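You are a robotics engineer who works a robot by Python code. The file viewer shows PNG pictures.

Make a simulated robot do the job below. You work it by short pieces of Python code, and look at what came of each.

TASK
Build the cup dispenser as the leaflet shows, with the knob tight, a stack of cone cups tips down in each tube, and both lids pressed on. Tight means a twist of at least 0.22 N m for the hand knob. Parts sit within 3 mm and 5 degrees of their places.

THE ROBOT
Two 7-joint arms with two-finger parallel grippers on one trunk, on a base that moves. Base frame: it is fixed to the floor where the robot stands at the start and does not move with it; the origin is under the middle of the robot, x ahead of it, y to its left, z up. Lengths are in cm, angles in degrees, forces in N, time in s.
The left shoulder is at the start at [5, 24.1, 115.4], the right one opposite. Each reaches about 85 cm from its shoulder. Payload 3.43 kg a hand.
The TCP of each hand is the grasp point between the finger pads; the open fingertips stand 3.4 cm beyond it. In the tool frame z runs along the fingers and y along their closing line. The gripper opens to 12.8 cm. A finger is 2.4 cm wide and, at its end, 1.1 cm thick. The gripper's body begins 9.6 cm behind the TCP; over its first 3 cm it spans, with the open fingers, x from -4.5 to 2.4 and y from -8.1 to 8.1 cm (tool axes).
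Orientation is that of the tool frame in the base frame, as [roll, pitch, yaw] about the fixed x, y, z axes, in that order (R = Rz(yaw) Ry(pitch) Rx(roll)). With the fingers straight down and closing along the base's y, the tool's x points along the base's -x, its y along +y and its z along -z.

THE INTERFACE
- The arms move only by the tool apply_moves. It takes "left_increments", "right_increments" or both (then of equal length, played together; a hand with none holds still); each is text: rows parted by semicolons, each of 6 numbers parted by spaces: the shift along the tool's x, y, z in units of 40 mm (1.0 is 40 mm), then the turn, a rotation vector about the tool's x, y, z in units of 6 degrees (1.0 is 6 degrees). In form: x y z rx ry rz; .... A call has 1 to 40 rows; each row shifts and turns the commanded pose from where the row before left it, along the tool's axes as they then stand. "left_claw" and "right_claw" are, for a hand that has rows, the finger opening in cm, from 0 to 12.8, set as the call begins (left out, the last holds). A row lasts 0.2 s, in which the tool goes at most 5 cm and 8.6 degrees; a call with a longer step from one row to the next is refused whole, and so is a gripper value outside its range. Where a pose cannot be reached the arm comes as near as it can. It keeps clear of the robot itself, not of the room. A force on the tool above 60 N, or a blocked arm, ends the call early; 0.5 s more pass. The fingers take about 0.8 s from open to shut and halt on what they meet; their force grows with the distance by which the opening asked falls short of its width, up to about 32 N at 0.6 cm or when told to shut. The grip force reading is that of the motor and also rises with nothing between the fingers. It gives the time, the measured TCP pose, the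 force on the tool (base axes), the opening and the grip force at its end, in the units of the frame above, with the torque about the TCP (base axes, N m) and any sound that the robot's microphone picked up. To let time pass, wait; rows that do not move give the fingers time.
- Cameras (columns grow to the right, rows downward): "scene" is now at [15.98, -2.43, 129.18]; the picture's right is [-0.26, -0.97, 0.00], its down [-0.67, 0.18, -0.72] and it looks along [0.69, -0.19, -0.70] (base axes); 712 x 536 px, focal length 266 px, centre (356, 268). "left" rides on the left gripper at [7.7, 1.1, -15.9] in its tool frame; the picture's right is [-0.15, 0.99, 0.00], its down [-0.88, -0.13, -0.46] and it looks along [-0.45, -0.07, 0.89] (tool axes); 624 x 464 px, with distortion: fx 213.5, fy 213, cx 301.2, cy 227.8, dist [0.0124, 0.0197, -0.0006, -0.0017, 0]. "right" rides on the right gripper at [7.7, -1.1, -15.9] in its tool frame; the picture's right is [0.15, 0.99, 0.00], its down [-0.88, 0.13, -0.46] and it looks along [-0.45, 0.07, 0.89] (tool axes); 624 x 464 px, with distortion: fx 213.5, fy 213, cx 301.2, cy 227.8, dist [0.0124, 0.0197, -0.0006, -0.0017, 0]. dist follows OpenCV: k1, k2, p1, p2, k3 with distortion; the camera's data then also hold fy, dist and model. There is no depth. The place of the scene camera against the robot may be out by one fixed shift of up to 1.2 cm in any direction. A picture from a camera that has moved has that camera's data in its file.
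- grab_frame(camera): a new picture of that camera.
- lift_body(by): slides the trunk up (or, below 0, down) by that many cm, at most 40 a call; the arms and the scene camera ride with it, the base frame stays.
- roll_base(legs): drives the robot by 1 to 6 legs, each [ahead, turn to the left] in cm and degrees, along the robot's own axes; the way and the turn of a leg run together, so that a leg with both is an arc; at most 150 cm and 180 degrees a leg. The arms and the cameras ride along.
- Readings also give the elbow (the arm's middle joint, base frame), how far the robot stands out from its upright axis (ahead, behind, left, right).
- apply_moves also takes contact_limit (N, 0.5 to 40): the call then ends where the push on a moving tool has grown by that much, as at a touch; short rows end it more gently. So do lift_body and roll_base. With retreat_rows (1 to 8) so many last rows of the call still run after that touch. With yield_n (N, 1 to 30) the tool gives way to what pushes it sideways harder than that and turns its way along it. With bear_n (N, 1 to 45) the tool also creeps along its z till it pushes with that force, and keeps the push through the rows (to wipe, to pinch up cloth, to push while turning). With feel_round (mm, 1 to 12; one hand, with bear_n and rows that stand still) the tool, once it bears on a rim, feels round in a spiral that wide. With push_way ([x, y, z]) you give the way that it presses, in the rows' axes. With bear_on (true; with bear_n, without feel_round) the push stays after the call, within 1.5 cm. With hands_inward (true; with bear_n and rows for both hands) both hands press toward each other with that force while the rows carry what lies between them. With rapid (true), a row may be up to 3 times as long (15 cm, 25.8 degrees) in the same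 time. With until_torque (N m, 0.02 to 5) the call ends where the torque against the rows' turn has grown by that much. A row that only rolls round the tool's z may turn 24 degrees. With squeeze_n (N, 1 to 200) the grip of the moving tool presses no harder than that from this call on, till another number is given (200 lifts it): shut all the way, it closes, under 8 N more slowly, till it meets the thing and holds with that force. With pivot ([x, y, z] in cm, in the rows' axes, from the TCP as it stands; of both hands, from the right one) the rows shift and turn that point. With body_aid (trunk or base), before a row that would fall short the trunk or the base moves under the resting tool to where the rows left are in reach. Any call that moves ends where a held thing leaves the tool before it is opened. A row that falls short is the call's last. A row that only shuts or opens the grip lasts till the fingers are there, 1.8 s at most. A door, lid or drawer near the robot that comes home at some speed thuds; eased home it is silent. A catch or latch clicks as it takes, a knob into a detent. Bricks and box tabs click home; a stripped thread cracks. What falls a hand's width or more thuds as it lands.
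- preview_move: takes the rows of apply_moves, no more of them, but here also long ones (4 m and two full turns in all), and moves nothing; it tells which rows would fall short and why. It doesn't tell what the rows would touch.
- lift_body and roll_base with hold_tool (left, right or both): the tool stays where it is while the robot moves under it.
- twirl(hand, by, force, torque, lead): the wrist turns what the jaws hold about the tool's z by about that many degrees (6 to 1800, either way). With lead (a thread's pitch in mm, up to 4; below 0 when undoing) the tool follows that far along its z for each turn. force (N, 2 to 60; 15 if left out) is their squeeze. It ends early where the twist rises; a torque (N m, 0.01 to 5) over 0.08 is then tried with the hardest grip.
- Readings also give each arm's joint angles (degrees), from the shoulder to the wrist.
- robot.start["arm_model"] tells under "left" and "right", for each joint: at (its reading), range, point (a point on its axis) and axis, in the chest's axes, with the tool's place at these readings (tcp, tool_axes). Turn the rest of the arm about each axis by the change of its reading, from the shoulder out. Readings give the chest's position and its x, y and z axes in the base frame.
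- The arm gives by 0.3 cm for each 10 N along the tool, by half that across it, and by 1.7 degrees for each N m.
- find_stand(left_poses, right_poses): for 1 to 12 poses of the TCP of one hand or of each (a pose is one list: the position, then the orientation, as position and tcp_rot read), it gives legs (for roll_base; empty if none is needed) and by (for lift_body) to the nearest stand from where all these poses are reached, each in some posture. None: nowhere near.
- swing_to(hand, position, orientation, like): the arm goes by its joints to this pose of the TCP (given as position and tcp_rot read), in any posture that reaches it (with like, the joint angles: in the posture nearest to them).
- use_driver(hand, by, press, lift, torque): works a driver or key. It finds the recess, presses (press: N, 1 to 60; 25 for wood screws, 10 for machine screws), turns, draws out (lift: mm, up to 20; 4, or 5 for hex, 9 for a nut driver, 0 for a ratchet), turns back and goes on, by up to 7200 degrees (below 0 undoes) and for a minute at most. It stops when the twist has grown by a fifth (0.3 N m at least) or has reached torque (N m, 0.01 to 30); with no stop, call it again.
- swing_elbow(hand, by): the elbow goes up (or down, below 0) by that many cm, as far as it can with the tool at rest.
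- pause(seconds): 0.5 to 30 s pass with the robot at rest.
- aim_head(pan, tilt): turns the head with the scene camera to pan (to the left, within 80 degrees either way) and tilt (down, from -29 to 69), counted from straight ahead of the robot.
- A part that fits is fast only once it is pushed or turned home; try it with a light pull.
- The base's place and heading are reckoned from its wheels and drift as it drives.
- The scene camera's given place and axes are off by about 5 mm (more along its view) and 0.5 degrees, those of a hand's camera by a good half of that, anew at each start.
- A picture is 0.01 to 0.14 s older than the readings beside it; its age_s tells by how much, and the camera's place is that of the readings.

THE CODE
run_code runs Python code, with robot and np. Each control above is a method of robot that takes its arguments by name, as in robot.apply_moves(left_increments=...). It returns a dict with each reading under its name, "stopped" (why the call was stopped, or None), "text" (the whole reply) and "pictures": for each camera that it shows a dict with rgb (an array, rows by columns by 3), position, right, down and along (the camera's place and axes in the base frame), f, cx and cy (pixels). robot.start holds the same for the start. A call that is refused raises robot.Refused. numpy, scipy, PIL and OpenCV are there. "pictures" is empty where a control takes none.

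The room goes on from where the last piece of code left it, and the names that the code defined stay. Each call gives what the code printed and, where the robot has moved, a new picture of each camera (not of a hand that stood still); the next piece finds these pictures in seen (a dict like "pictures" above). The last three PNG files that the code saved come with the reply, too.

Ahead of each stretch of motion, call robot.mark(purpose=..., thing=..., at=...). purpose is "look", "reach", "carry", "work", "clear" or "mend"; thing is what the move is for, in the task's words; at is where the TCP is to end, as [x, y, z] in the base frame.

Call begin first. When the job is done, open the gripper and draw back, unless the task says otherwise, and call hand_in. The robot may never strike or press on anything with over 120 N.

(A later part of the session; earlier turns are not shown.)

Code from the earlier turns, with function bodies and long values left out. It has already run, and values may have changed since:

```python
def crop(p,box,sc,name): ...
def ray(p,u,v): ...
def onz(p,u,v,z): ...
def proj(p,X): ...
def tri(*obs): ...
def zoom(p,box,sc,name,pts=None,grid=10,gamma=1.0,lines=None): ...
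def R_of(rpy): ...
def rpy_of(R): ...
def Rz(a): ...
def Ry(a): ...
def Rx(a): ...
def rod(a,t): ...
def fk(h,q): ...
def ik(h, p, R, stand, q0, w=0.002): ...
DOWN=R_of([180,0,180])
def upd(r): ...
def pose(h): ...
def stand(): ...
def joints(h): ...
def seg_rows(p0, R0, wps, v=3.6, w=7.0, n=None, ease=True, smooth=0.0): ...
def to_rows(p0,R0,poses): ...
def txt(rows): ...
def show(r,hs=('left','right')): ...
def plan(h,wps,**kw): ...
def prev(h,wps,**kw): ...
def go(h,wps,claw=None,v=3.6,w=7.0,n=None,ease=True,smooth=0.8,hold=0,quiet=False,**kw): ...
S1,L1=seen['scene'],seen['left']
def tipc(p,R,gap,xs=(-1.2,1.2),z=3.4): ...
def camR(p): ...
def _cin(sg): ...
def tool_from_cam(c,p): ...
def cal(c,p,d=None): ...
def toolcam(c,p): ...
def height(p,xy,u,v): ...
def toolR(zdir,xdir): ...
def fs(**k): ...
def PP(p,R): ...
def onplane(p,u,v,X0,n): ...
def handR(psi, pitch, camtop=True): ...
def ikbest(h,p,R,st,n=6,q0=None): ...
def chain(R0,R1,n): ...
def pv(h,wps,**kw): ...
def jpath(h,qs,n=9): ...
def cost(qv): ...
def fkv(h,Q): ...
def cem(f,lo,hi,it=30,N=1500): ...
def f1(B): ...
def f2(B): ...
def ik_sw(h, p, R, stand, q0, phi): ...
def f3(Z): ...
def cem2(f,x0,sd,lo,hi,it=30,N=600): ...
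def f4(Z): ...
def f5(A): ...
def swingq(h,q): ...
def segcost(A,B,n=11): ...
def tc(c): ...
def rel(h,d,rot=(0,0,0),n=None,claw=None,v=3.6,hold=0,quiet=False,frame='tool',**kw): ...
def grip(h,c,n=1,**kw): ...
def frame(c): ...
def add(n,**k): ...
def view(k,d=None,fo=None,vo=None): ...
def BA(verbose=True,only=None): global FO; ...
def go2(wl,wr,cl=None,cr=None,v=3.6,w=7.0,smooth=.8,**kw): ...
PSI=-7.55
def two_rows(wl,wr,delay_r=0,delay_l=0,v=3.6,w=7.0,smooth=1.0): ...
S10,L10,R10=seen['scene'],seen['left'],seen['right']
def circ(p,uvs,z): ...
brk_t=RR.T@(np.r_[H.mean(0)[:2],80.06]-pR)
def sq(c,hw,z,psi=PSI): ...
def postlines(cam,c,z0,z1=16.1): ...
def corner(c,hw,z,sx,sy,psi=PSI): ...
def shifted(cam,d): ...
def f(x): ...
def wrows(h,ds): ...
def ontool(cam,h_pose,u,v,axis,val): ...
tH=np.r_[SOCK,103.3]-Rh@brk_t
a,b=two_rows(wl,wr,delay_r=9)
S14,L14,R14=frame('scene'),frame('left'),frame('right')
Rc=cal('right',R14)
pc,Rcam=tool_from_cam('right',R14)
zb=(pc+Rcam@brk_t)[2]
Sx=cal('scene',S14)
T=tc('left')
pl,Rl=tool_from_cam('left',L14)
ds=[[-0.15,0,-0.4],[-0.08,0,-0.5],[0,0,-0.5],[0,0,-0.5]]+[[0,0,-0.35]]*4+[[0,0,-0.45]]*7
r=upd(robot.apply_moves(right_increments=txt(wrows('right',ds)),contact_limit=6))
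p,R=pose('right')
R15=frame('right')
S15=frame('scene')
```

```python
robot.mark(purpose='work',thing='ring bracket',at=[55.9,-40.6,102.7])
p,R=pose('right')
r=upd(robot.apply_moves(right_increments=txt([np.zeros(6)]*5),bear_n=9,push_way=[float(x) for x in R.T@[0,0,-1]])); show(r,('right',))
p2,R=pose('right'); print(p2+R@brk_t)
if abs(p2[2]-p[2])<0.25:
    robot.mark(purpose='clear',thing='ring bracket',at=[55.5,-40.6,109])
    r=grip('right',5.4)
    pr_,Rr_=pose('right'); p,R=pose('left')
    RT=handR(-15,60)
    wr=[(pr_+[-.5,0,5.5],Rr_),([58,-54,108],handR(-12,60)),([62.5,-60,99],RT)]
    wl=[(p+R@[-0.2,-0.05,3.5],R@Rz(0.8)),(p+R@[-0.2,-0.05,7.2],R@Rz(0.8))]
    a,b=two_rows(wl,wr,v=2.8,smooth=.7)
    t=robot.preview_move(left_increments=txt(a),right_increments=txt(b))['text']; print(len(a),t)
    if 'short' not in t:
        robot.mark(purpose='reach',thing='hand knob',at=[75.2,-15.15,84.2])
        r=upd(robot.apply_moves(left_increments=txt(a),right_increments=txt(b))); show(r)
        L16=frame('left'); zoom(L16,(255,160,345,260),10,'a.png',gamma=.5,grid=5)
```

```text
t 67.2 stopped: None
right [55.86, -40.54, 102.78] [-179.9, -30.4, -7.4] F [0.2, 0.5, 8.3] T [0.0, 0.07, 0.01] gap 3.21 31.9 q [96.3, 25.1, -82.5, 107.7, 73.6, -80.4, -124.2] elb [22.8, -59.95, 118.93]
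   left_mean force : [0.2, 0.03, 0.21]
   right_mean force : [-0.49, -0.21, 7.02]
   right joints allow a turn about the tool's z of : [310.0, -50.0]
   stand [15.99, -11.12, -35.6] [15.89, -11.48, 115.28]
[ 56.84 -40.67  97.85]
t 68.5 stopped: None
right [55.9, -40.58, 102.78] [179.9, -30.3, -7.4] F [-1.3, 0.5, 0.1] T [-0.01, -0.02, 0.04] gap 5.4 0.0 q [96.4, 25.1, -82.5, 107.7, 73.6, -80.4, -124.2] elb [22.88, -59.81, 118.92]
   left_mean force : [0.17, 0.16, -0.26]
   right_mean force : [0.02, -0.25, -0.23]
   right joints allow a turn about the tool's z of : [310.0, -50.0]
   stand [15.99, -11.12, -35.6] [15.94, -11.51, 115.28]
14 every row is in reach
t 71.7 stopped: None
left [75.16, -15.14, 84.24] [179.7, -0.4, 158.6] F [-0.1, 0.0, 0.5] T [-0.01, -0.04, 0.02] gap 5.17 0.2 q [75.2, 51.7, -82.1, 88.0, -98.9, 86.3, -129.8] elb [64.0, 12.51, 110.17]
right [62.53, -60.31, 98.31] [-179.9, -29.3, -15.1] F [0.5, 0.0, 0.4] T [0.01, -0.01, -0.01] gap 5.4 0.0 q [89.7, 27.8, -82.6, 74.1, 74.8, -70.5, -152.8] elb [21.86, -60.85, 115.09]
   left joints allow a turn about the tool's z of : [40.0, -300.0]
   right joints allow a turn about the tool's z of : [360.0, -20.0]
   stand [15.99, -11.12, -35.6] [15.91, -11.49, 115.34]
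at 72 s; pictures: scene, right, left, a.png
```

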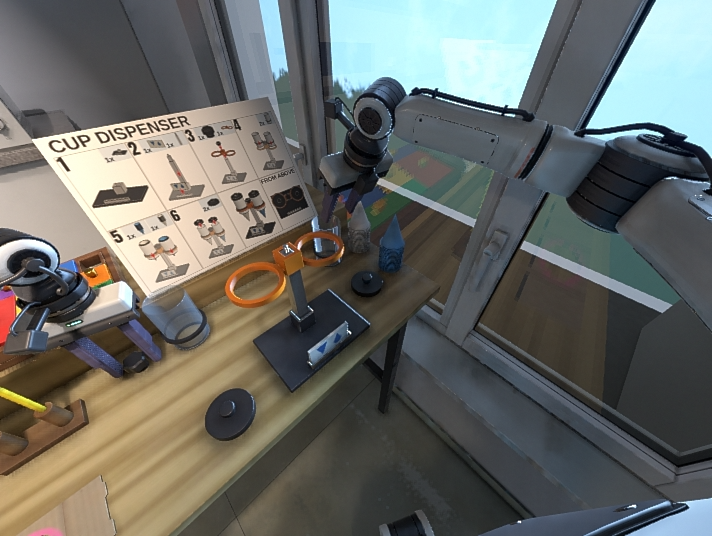

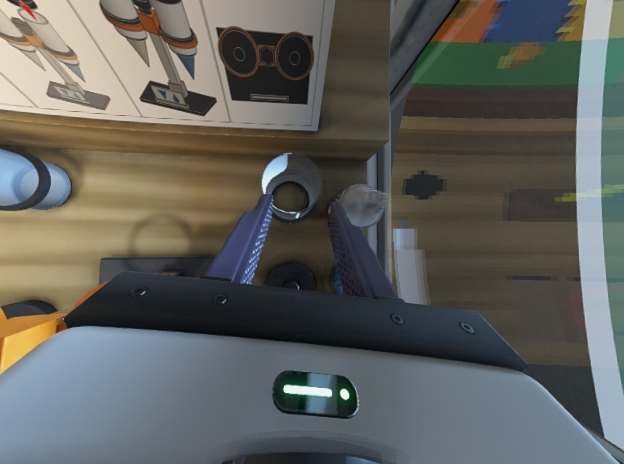

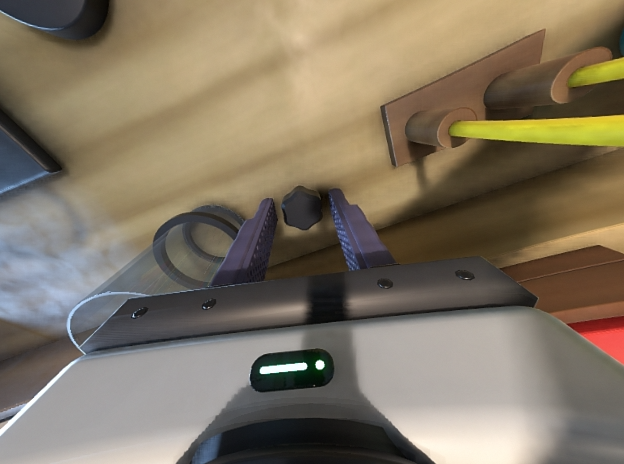

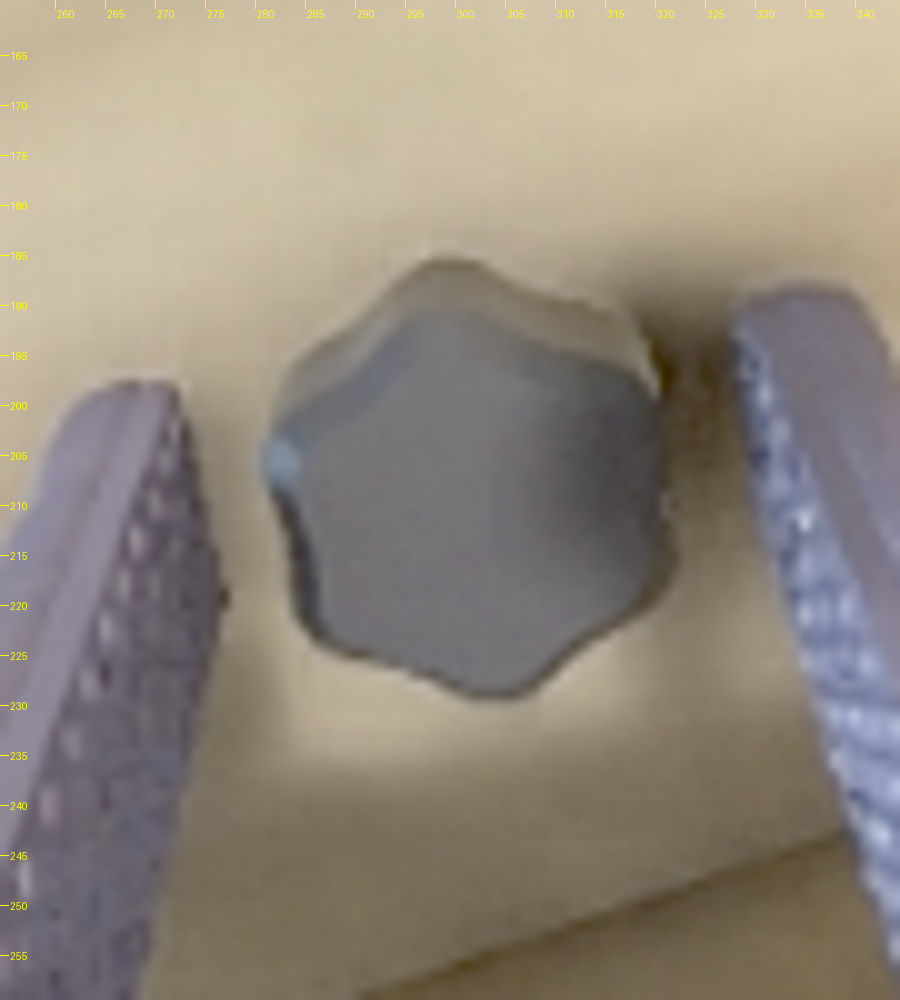

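```python
T=tc('left'); pl16,Rl16=tool_from_cam('left',L16); print(pl16,rpy_of(Rl16))
v16=[(298.7,190.3),(319.8,198.3),(322,217.5),(304.3,229.6),(285.3,223.3),(280.5,204.3)]
v14=[(299.5,173),(314.6,180),(316.5,195),(303,204.3),(289,199),(286,184)]
for zk in(82.0,82.3,82.6,82.9):
    Pk=np.array([onz(T,u,v,84.24-zk) for u,v in v16]); ck=Pk.mean(0)
    Pj=np.array([onz(T,u,v,91.42-zk) for u,v in v14]); cj=Pj.mean(0)
    print(zk,ck,np.linalg.norm(Pk-ck,axis=1).mean().round(3),'| earlier',cj-[-0.2,-0.05,0],np.linalg.norm(Pj-cj,axis=1).mean().round(3))
print('lower edge of head',[onz(T,298.7,185,z) for z in(2.6,3,3.4)])
S16=frame('scene')
zoom(S1,(328,228,352,252),30,'a.png',gamma=.5,grid=2)
zoom(R10,(0,0,624,464),2,'b.png',gamma=.7,grid=0)
```

```text
[ 75.18 -15.27  84.09] [179.78  -0.39 158.72]
82.0 [-0.14 -0.03  2.24] 1.978 | earlier [-0.16 -0.03  9.42] 1.962
82.3 [-0.02 -0.01  1.94] 1.944 | earlier [-0.07 -0.01  9.12] 1.938
82.6 [0.11 0.   1.64] 1.911 | earlier [ 0.03 -0.    8.82] 1.915
82.9 [0.23 0.02 1.34] 1.878 | earlier [0.12 0.01 8.52] 1.891
lower edge of head [array([2.18, 0.04, 2.6 ]), array([2.07, 0.02, 3.  ]), array([ 1.95, -0.  ,  3.4 ])]
at 72 s; pictures: a.png, b.png
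```

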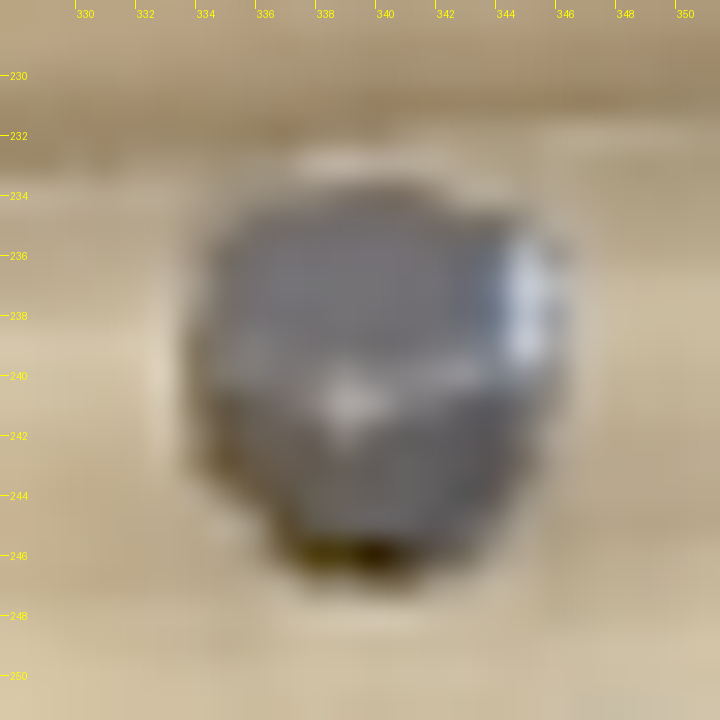

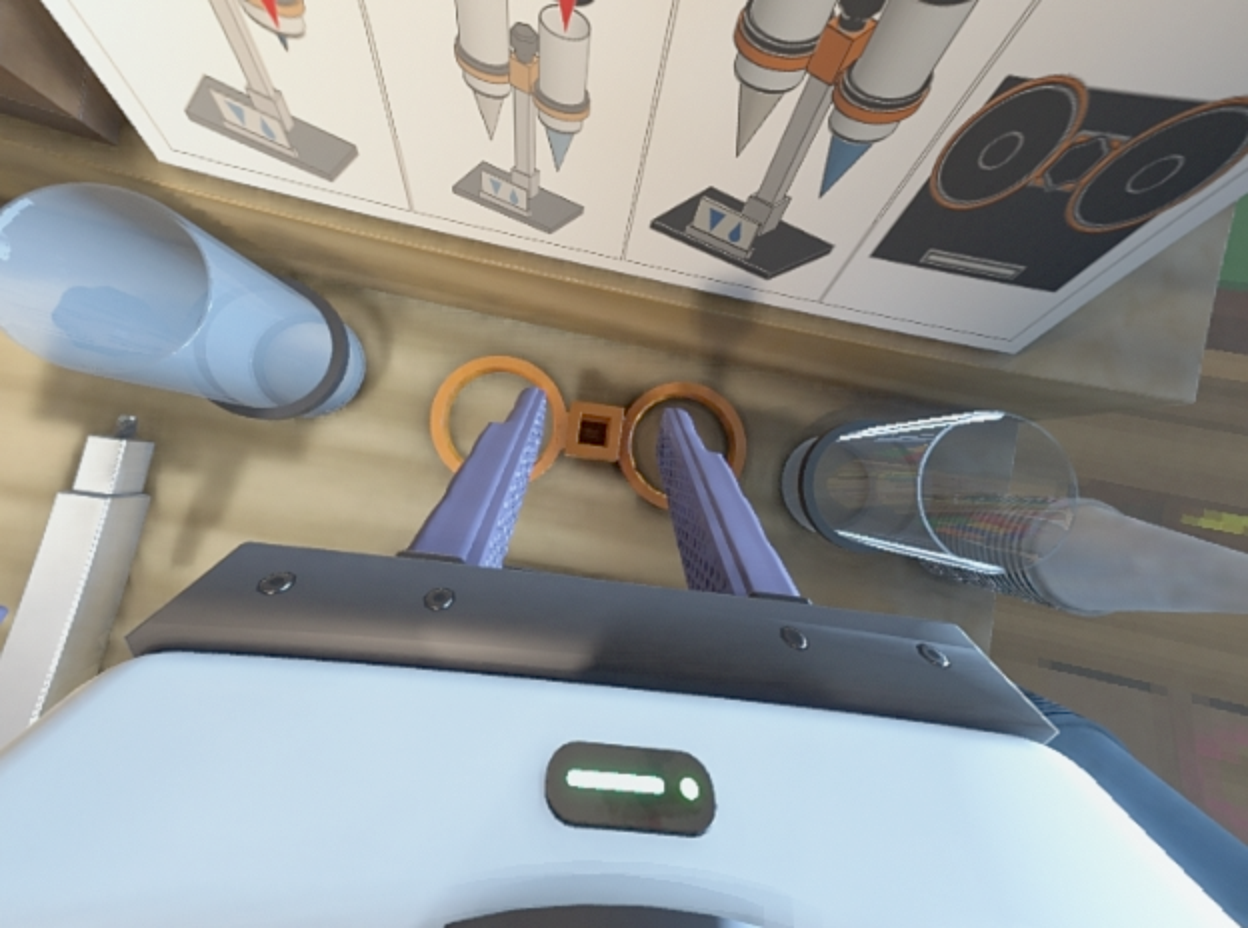

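```python
r=grip('left',0,n=2)
L17=frame('left'); R17=frame('right')
zoom(L17,(255,160,345,260),6,'a.png',gamma=.5,grid=5)
zoom(R17,(250,140,400,240),9,'b.png',gamma=.6,grid=5)
zoom(R15,(365,110,545,280),7,'c.png',gamma=.6,grid=10)
```

```text
t 72.9 stopped: None
left [75.14, -15.14, 84.23] [179.7, -0.3, 158.3] F [0.5, 0.1, 0.8] T [0.0, -0.01, 0.04] gap 3.55 32.2 q [75.2, 51.7, -82.1, 88.0, -98.9, 86.3, -130.3] elb [64.0, 12.51, 110.17]
   left_mean force : [0.21, 0.11, -0.08]
   right_mean force : [0.14, -0.12, -0.16]
   left joints allow a turn about the tool's z of : [40.0, -300.0]
   stand [15.99, -11.12, -35.6] [15.9, -11.49, 115.34]
at 73 s; pictures: scene, left, a.png, b.png, c.png
```

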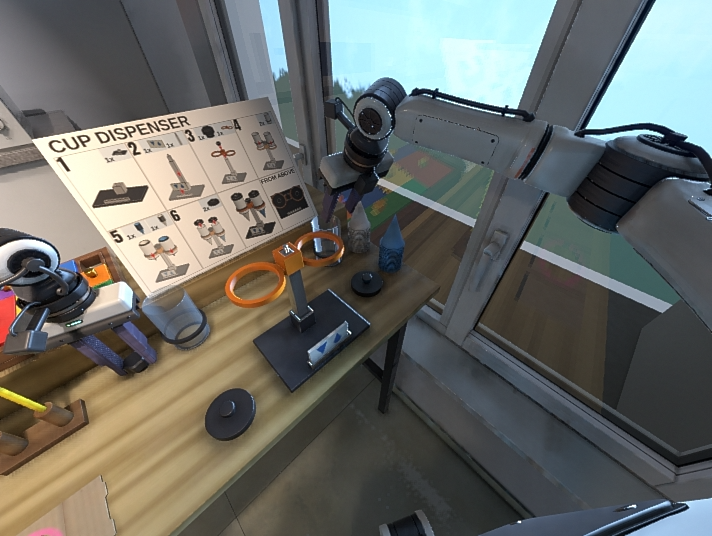

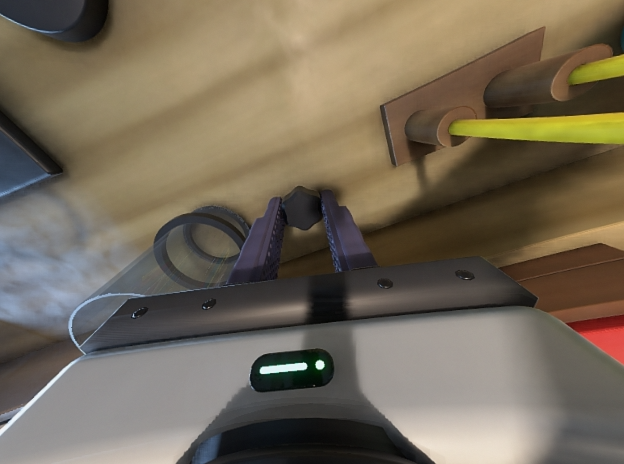

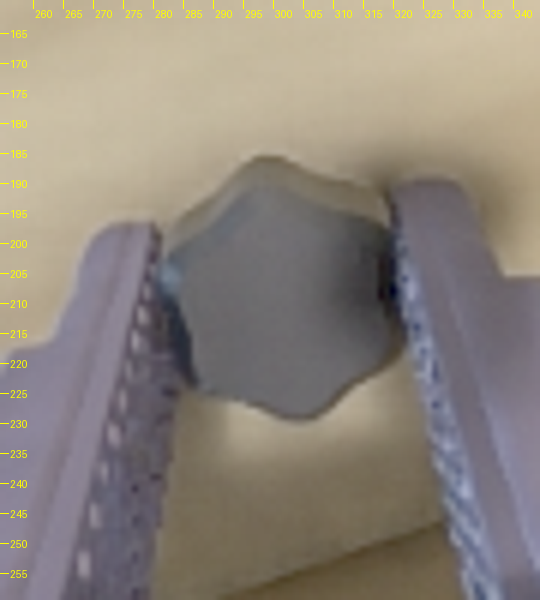

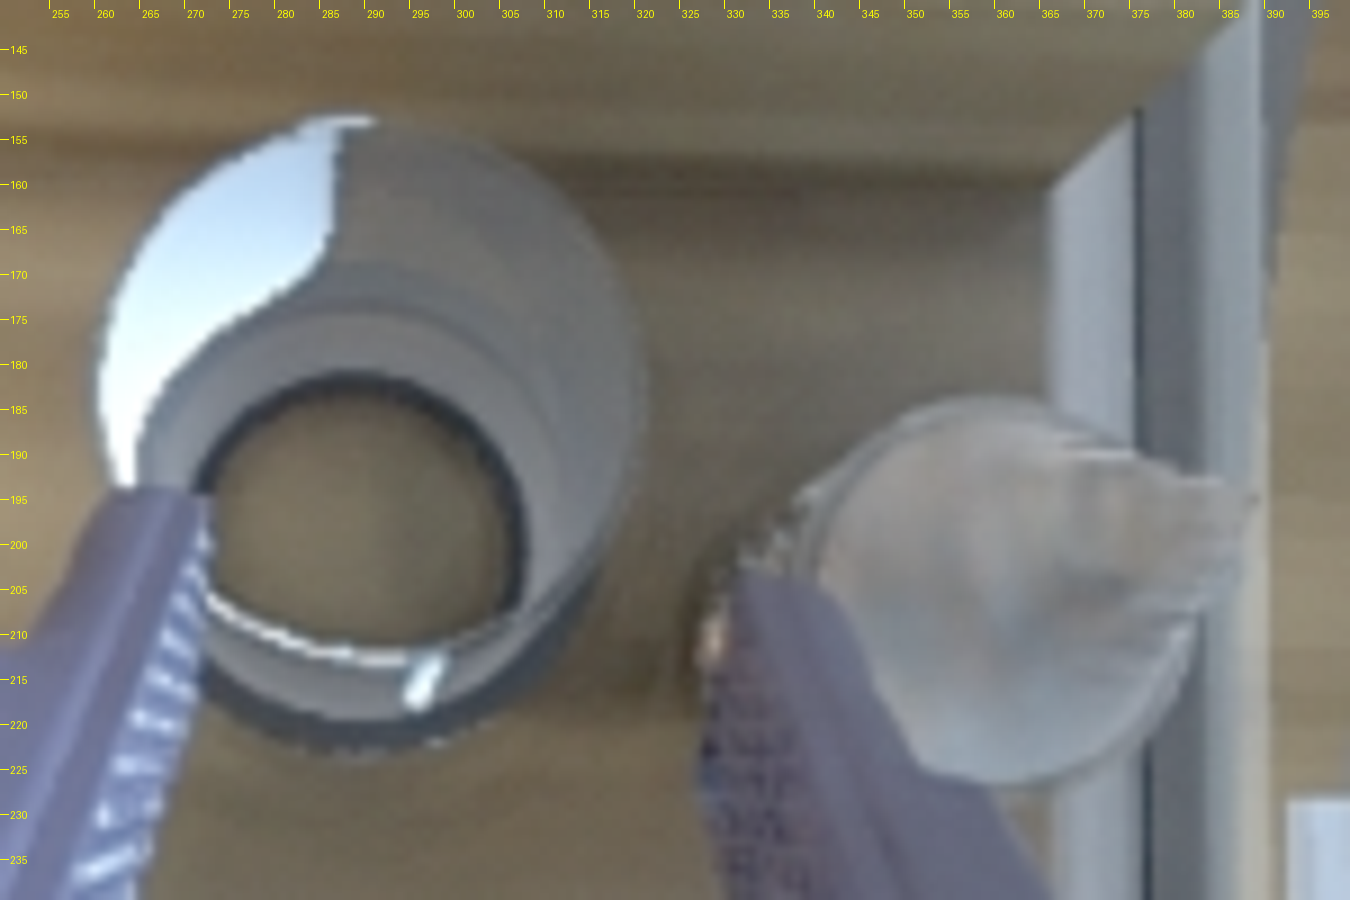

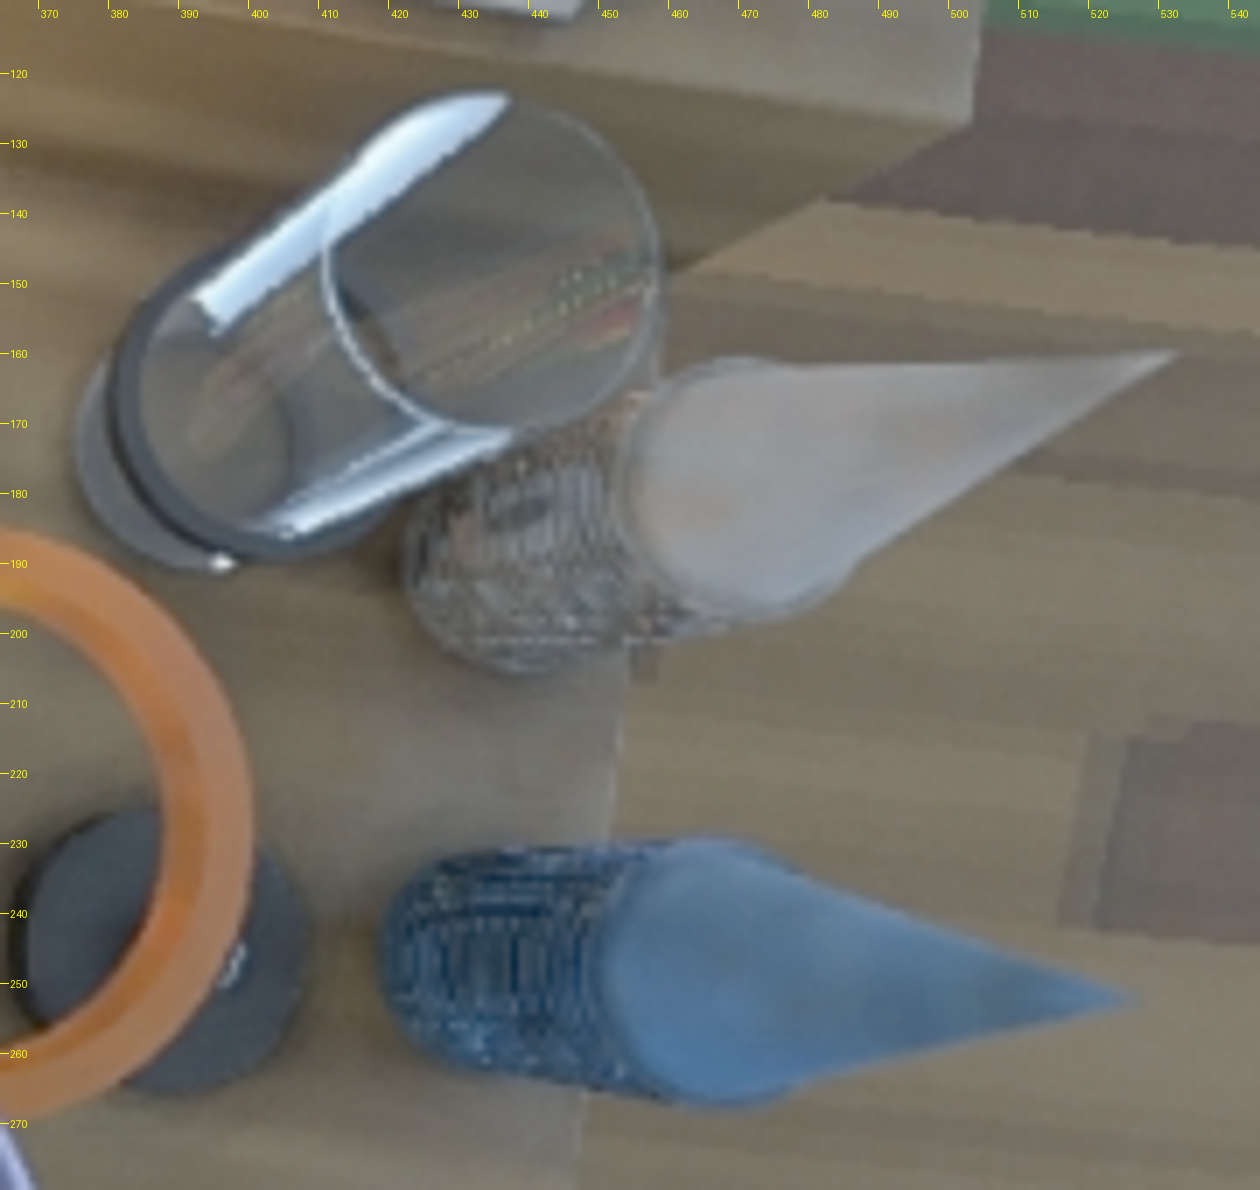

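```python
A=cal('right',R17); B=cal('right',R15); Sx=cal('scene',S16); B14=cal('right',R14)
topA=[(288,152.5),(260,183),(268,162),(308,158.5),(321.5,184),(314,202),(290,213.5),(274,207.5)]
topB=[(434,122.5),(410.5,147),(415,162),(434,171.5),(452,163),(459,148),(452,130)]
for z in(91.5,92,92.5): print('tube top',z,circ(A,topA,z),circ(B,topB,z))
print('tube foot',circ(B,[(375.2,172),(378.5,163),(378.5,181.5),(386,189),(394,191)],80.1),'lip',circ(A,[(289,180.7),(308.3,200),(302.5,186),(275.5,186.5),(307,207)],80.5),circ(A,[(289,183),(306,200),(301,188),(277,188)],80.5))
for z in(83,83.5): print('collar',z,circ(A,[(289,223.5),(273,217.5),(305,218),(315,204),(288,168.7)],z),circ(B,[(381.5,166),(387,152),(396,145),(387,181),(403,189.5),(416,186)],z))
print('white tip',tri((B,533.5,159.7),(A,389,195),(view('S1'),546.5,186)),'blue tip',tri((B,526.5,252.3),(view('S1'),581,206.5),(view('R7'),396.5,100)))
for z in(87,87.5,88):
    print('stack shoulder',z,circ(A,[(360,183.3),(346,189),(339,203),(361,226.5),(375,221.5),(382,209)],z),circ(B,[(470,160.5),(452.5,178),(457,193),(472,198.5),(483,194)],z),circ(B,[(466,229),(449.8,248),(455,262),(467,268),(455,234)],z))
print('stack feet',circ(B,[(422,191),(426,201),(438,205.7),(424,183)],80.1),circ(B,[(418.3,247),(422,237),(422,256),(430,261.5),(430,232.5)],80.1))
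print('table edge',onz(B,454.5,206,80.06),onz(B,447,280,80.06))
```

```text
tube top 91.5 (array([ 68.01, -60.32]), 3.51, 0.06) (array([ 68.1 , -60.66]), 3.56, 0.12)
tube top 92 (array([ 67.88, -60.3 ]), 3.44, 0.05) (array([ 67.88, -60.29]), 3.5, 0.12)
tube top 92.5 (array([ 67.76, -60.27]), 3.37, 0.05) (array([ 67.65, -59.93]), 3.44, 0.12)
tube foot (array([ 67.9 , -60.58]), 3.58, 0.09) lip (array([ 67.96, -60.32]), 3.16, 0.02) (array([ 67.94, -60.28]), 2.8, 0.0)
collar 83 (array([ 68.11, -60.25]), 4.23, 0.06) (array([ 68.15, -61.07]), 4.21, 0.08)
collar 83.5 (array([ 68.02, -60.23]), 4.17, 0.06) (array([ 67.97, -60.78]), 4.15, 0.08)
white tip (array([ 64.72, -69.73,  95.36]), [0.29, 0.07, 0.24]) blue tip (array([ 53.38, -68.45,  95.7 ]), [0.04, 0.16, 0.13])
stack shoulder 87 (array([ 64.91, -69.81]), 3.05, 0.04) (array([ 64.73, -69.98]), 3.16, 0.1) (array([ 53.36, -69.26]), 3.2, 0.04)
stack shoulder 87.5 (array([ 64.86, -69.62]), 2.99, 0.04) (array([ 64.58, -69.53]), 3.11, 0.1) (array([ 53.38, -68.81]), 3.15, 0.04)
stack shoulder 88 (array([ 64.81, -69.43]), 2.94, 0.04) (array([ 64.44, -69.07]), 3.06, 0.1) (array([ 53.4 , -68.37]), 3.1, 0.04)
stack feet (array([ 64.39, -69.25]), 2.94, 0.01) (array([ 53.31, -68.18]), 2.88, 0.05)
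table edge [ 61.43 -72.9   80.06] [ 46.9  -70.82  80.06]
at 73 s; pictures: none, as the robot has not moved
```

```python
POST=np.array([57.07,-40.92])
p,R=pose('left'); pr_,Rr_=pose('right')
wl=[(p+[0,0,9],R),([71,-18,102],Rz(-12)@DOWN),([63,-28,110],Rz(60)@DOWN),([58,-39,111],Rz(125)@DOWN),(np.r_[POST,107.9],Rz(146)@DOWN)]
wr=[([66.2,-60.2,97.3],handR(-3,60))]
a,b=two_rows(wl,wr,w=7.8,delay_r=2)
t=robot.preview_move(left_increments=txt(a),right_increments=txt(b))['text']; print(len(a),t)
print(max(np.linalg.norm(x[3:])*6 for x in a),max(np.linalg.norm(x[:3])*4 for x in a))
if 'short' not in t:
    robot.mark(purpose='carry',thing='hand knob',at=[57.07,-40.92,106.5])
    r=upd(robot.apply_moves(left_increments=txt(a),right_increments=txt(b),right_claw=8.6)); show(r)
    S18,L18,R18=frame('scene'),frame('left'),frame('right')
    zoom(S18,(245,195,335,285),12,'a.png',gamma=.5,grid=5)
    zoom(L18,(195,140,415,280),6,'b.png',gamma=.6,grid=10)
```

```text
28 every row is in reach
7.610959656023765 3.474260847711888
t 79.6 stopped: None
left [56.97, -40.87, 108.06] [179.9, -0.1, -34.0] F [1.1, 0.7, -0.2] T [-0.01, 0.01, -0.04] gap 3.55 32.3 q [113.8, 4.0, -96.9, 62.7, -66.6, 96.3, 60.1] elb [57.31, -11.18, 127.7]
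right [66.13, -59.93, 97.34] [180.0, -30.1, -2.9] F [-0.6, -0.2, 0.6] T [0.0, 0.01, -0.02] gap 8.63 0.1 q [94.5, 21.8, -93.5, 60.8, 90.8, -60.6, -172.8] elb [24.44, -59.09, 117.36]
   left joints allow a turn about the tool's z of : [230.0, -130.0]
   right joints allow a turn about the tool's z of : [340.0, 0.0]
   stand [15.99, -11.12, -35.6] [15.91, -11.49, 115.29]
at 80 s; pictures: scene, right, left, a.png, b.png
```

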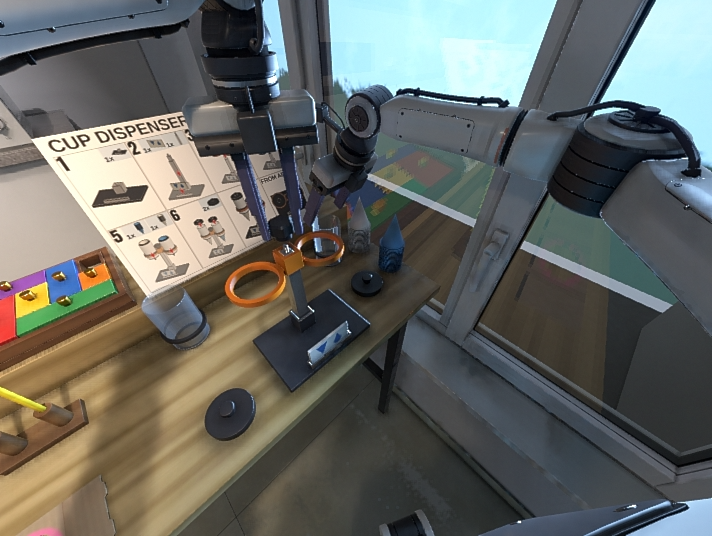

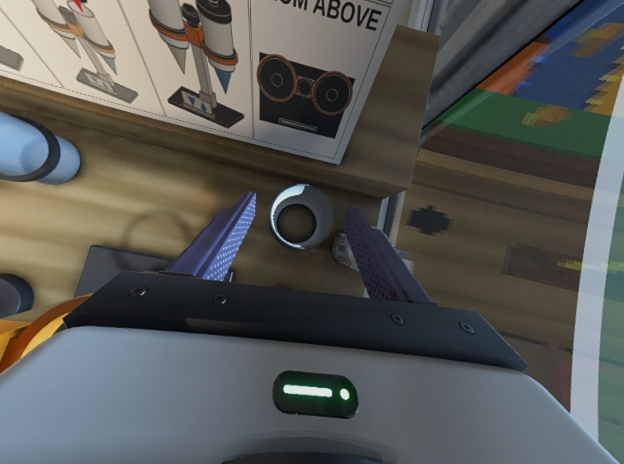

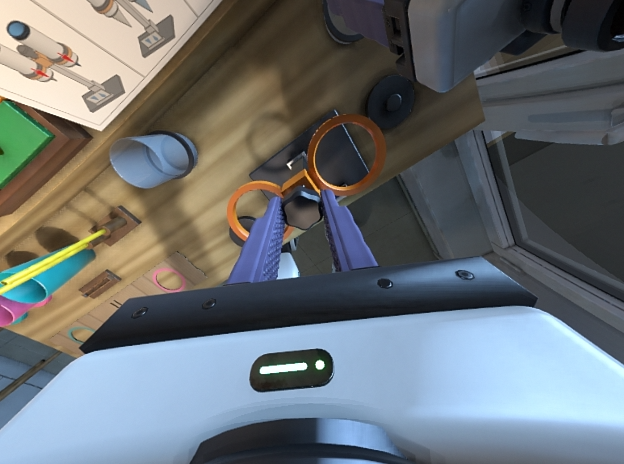

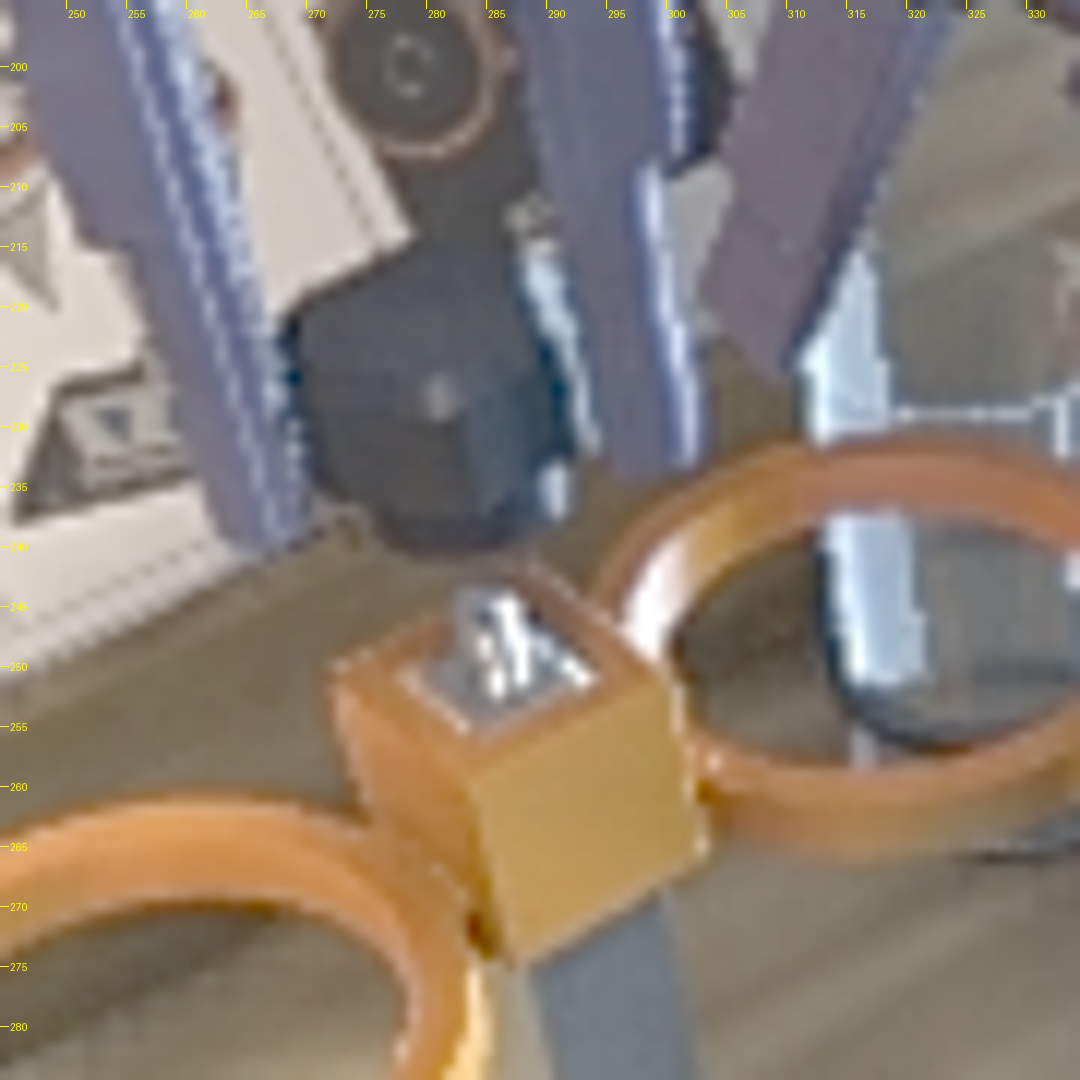

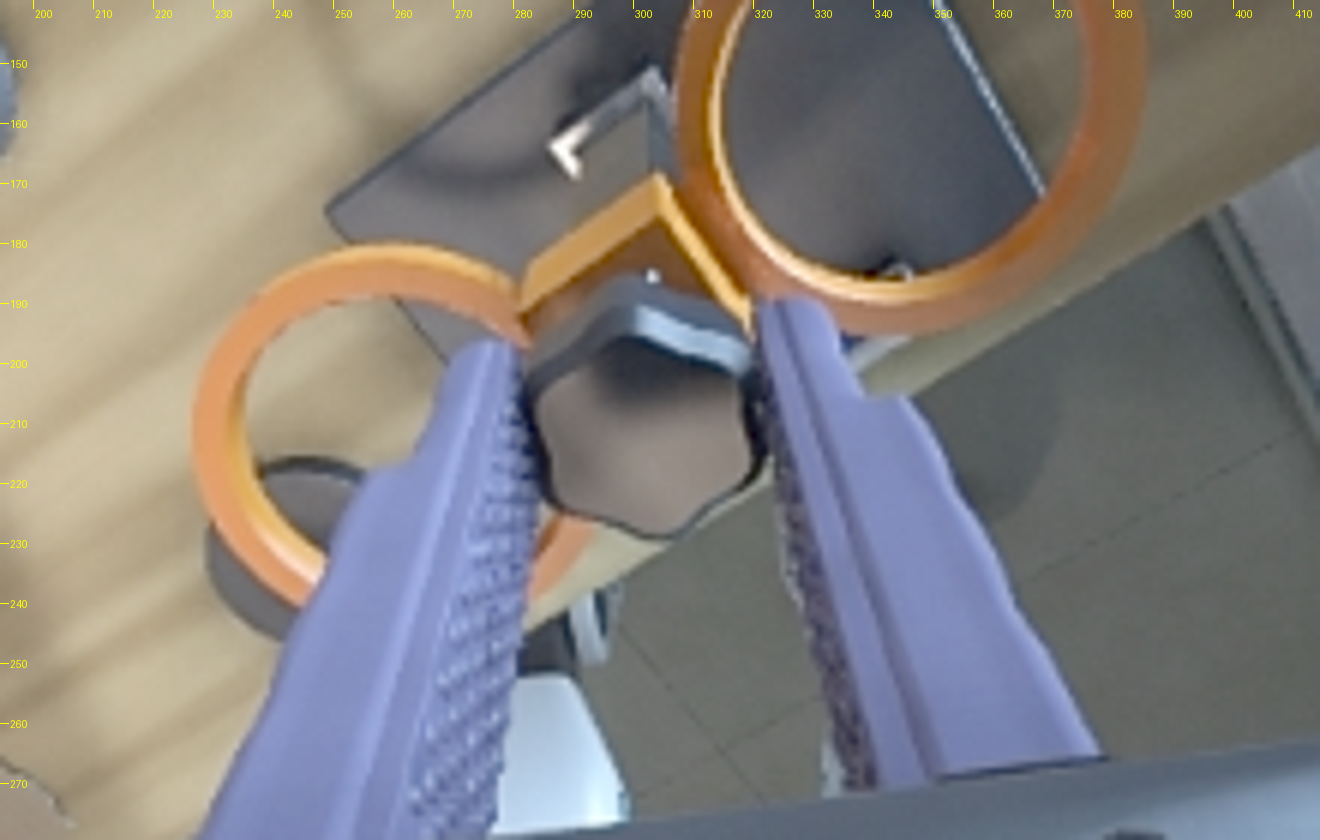

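```python
T=tc('left'); pl,Rl=tool_from_cam('left',L18); print(pl,rpy_of(Rl)); zt=108.0
ex,ey=Rl.T@Rz(PSI)@[1,0,0],Rl.T@Rz(PSI)@[0,1,0]
print('hub from top corner',onz(T,304.6,175.5,zt-101.2)-1.68*ex+1.68*ey,'bottom corner',onz(T,304.3,168,zt-97.8)-1.68*ex+1.68*ey,'socket',onz(T,303.3,150.3,zt-85.42)-1.87*ex+1.87*ey)
a=circ(T,[(226.3,210),(232,231),(245,240.5),(232,194),(260,182.5),(292,232)],zt-98.9); b=circ(T,[(385.5,153),(378,176),(345,195),(362,190),(325,188)],zt-98.9); print(a,b,(a[0]+b[0])/2,np.linalg.norm(a[0]-b[0]))
Sx=cal('scene',S18)
print('scene stud top',onz(Sx,285.2,244.7,102.45),'hub',onz(Sx,286.2,249.8,101.2),'knob',onz(Sx,279.5,222,zt-1.8))
```

```text
[ 57.07 -41.05 108.02] [179.94  -0.04 -34.11]
hub from top corner [-0.35 -0.17  6.8 ] bottom corner [-0.29 -0.14 10.2 ] socket [-0.2  -0.17 22.58]
(array([-3.05, -5.62]), 4.43, 0.11) (array([2.39, 5.62]), 4.09, 0.05) [-0.33  0.  ] 12.485615919124603
scene stud top [ 57.08 -41.22 102.45] hub [ 57.32 -41.33 101.2 ] knob [ 57.79 -41.65 106.2 ]
at 80 s; pictures: none, as the robot has not moved
```

```python
def trows(ds): return [np.r_[np.array(d[:3],float)/4,np.array(d[3:] if len(d)>3 else [0,0,0],float)/6] for d in ds]
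ds=[[-0.22,-0.05,0.3],[-0.12,-0.03,0.3]]+[[0,0,0.2]]*11
r=upd(robot.apply_moves(left_increments=txt(trows(ds)),contact_limit=3)); show(r,('left',))
S19,L19=frame('scene'),frame('left')
zoom(S19,(245,195,335,285),10,'a.png',gamma=.5,grid=5)
zoom(L19,(215,130,415,270),6,'b.png',gamma=.6,grid=10)
```

```text
t 82.2 stopped: stopped in row 11 (left hand): the force on the tool changed by as much as was asked; the commanded pose now lies on the row's line, as far along as the tool got
left [56.99, -40.67, 105.89] [179.7, -0.2, -34.0] F [-1.1, -0.8, -0.2] T [-0.07, 0.02, 0.02] gap 3.55 31.7 q [112.1, 5.5, -97.6, 66.5, -67.7, 93.8, 61.8] elb [58.37, -10.45, 126.36]
   left joints allow a turn about the tool's z of : [230.0, -130.0]
   stopped in row 11 (left hand) : the force on the tool changed by as much as was asked; the commanded pose now lies on the row's line, as far along as the tool got
   stand [15.99, -11.12, -35.6] [15.99, -11.51, 115.23]
at 82 s; pictures: scene, left, a.png, b.png
```

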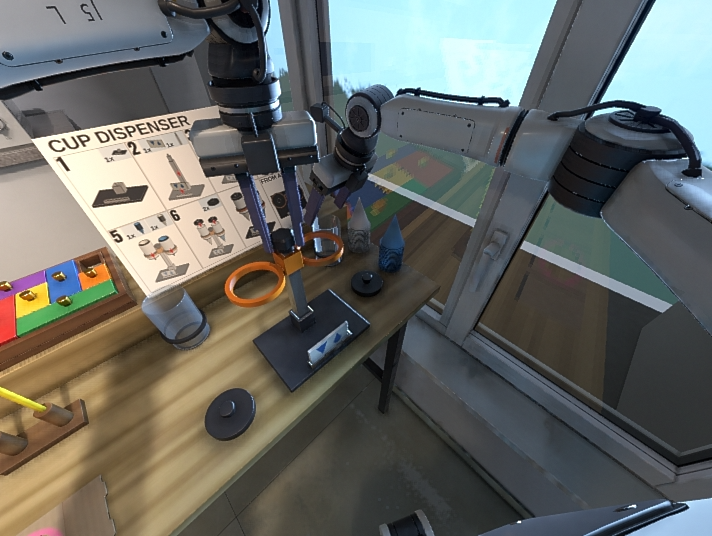

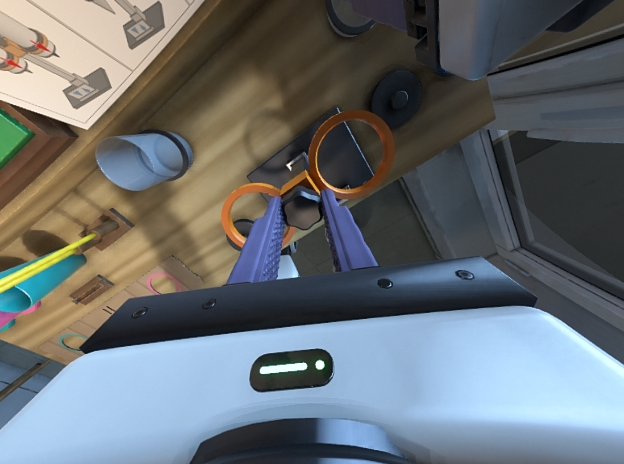

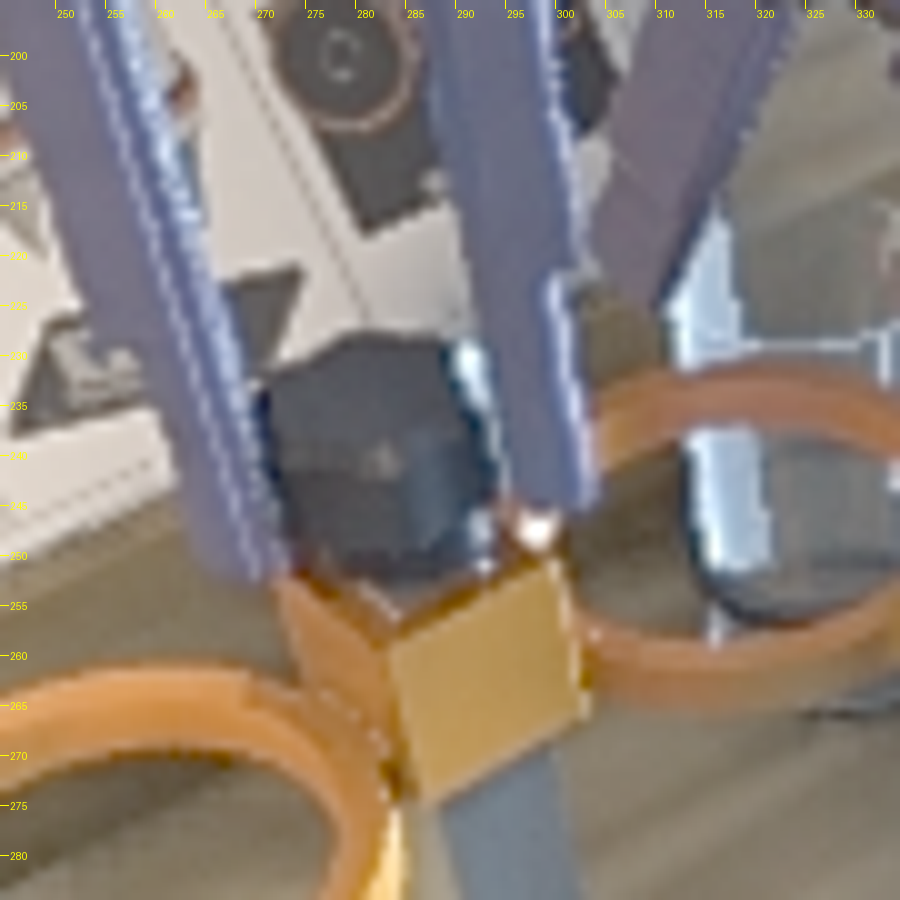

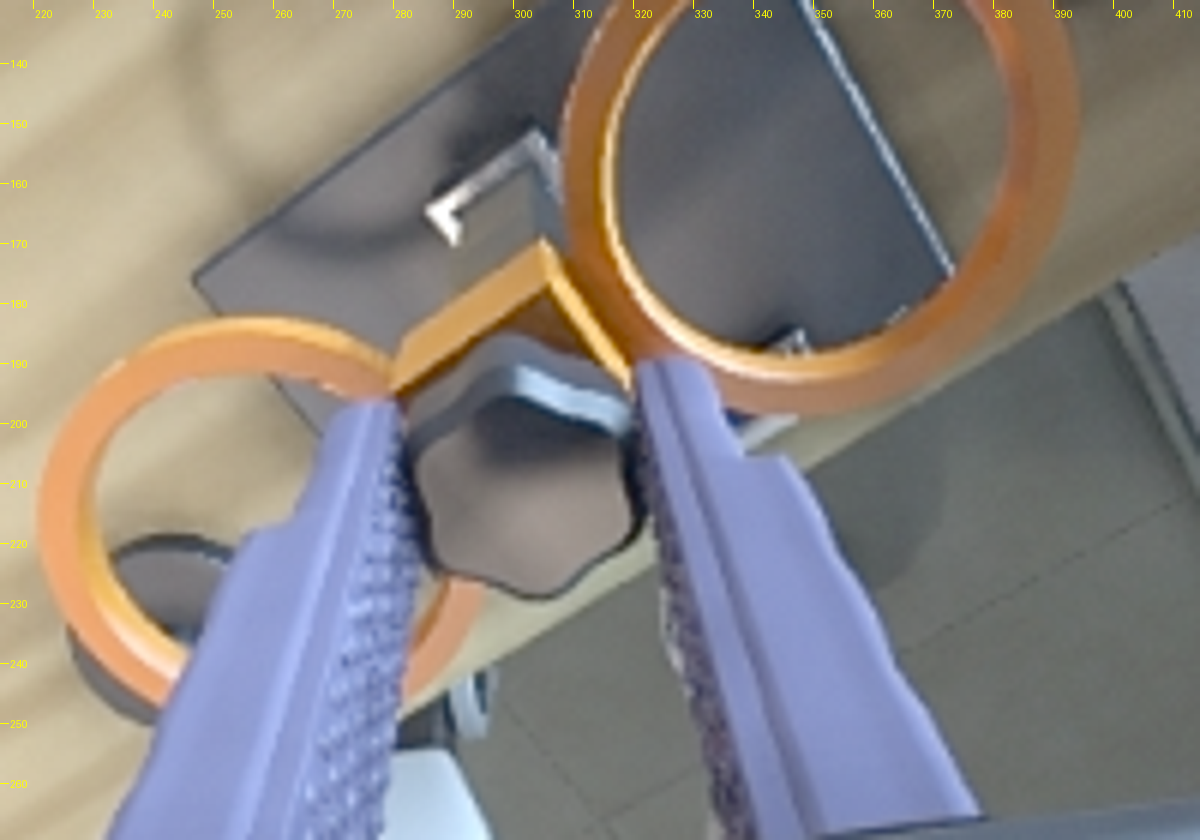

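```python
zt=105.9
print('hub',onz(T,306,176.3,zt-101.2)-1.68*ex+1.68*ey,onz(T,305.2,168.8,zt-97.8)-1.68*ex+1.68*ey, tool_from_cam('left',L19)[0])
robot.mark(purpose='work',thing='hand knob',at=[57.0,-40.7,105.35])
r=upd(robot.apply_moves(left_increments=txt(trows([[0,0,0,0,0,10]]+[[0,0,0,0,0,20]]*10+[[0,0,0,0,0,8]])),bear_n=4,until_torque=0.15)); show(r,('left',))
S20,L20=frame('scene'),frame('left'); print(tool_from_cam('left',L20)[0])
zoom(S20,(245,195,335,285),10,'a.png',gamma=.5,grid=5)
```

```text
hub [ 0.07 -0.    4.7 ] [ 0.05 -0.02  8.1 ] [ 56.97 -40.74 105.97]
t 85.0 stopped: None
left [56.99, -40.65, 105.93] [179.8, 0.3, 108.0] F [0.7, -1.7, 3.9] T [-0.18, -0.2, 0.05] gap 3.55 32.2 q [102.9, 5.6, -82.5, 66.8, -81.7, 102.8, -153.5] elb [59.25, -11.38, 122.15]
   left joints allow a turn about the tool's z of : [10.0, -330.0]
   stand [15.99, -11.12, -35.6] [15.97, -11.51, 115.24]
[ 57.04 -40.72 105.9 ]
at 85 s; pictures: scene, left, a.png
```

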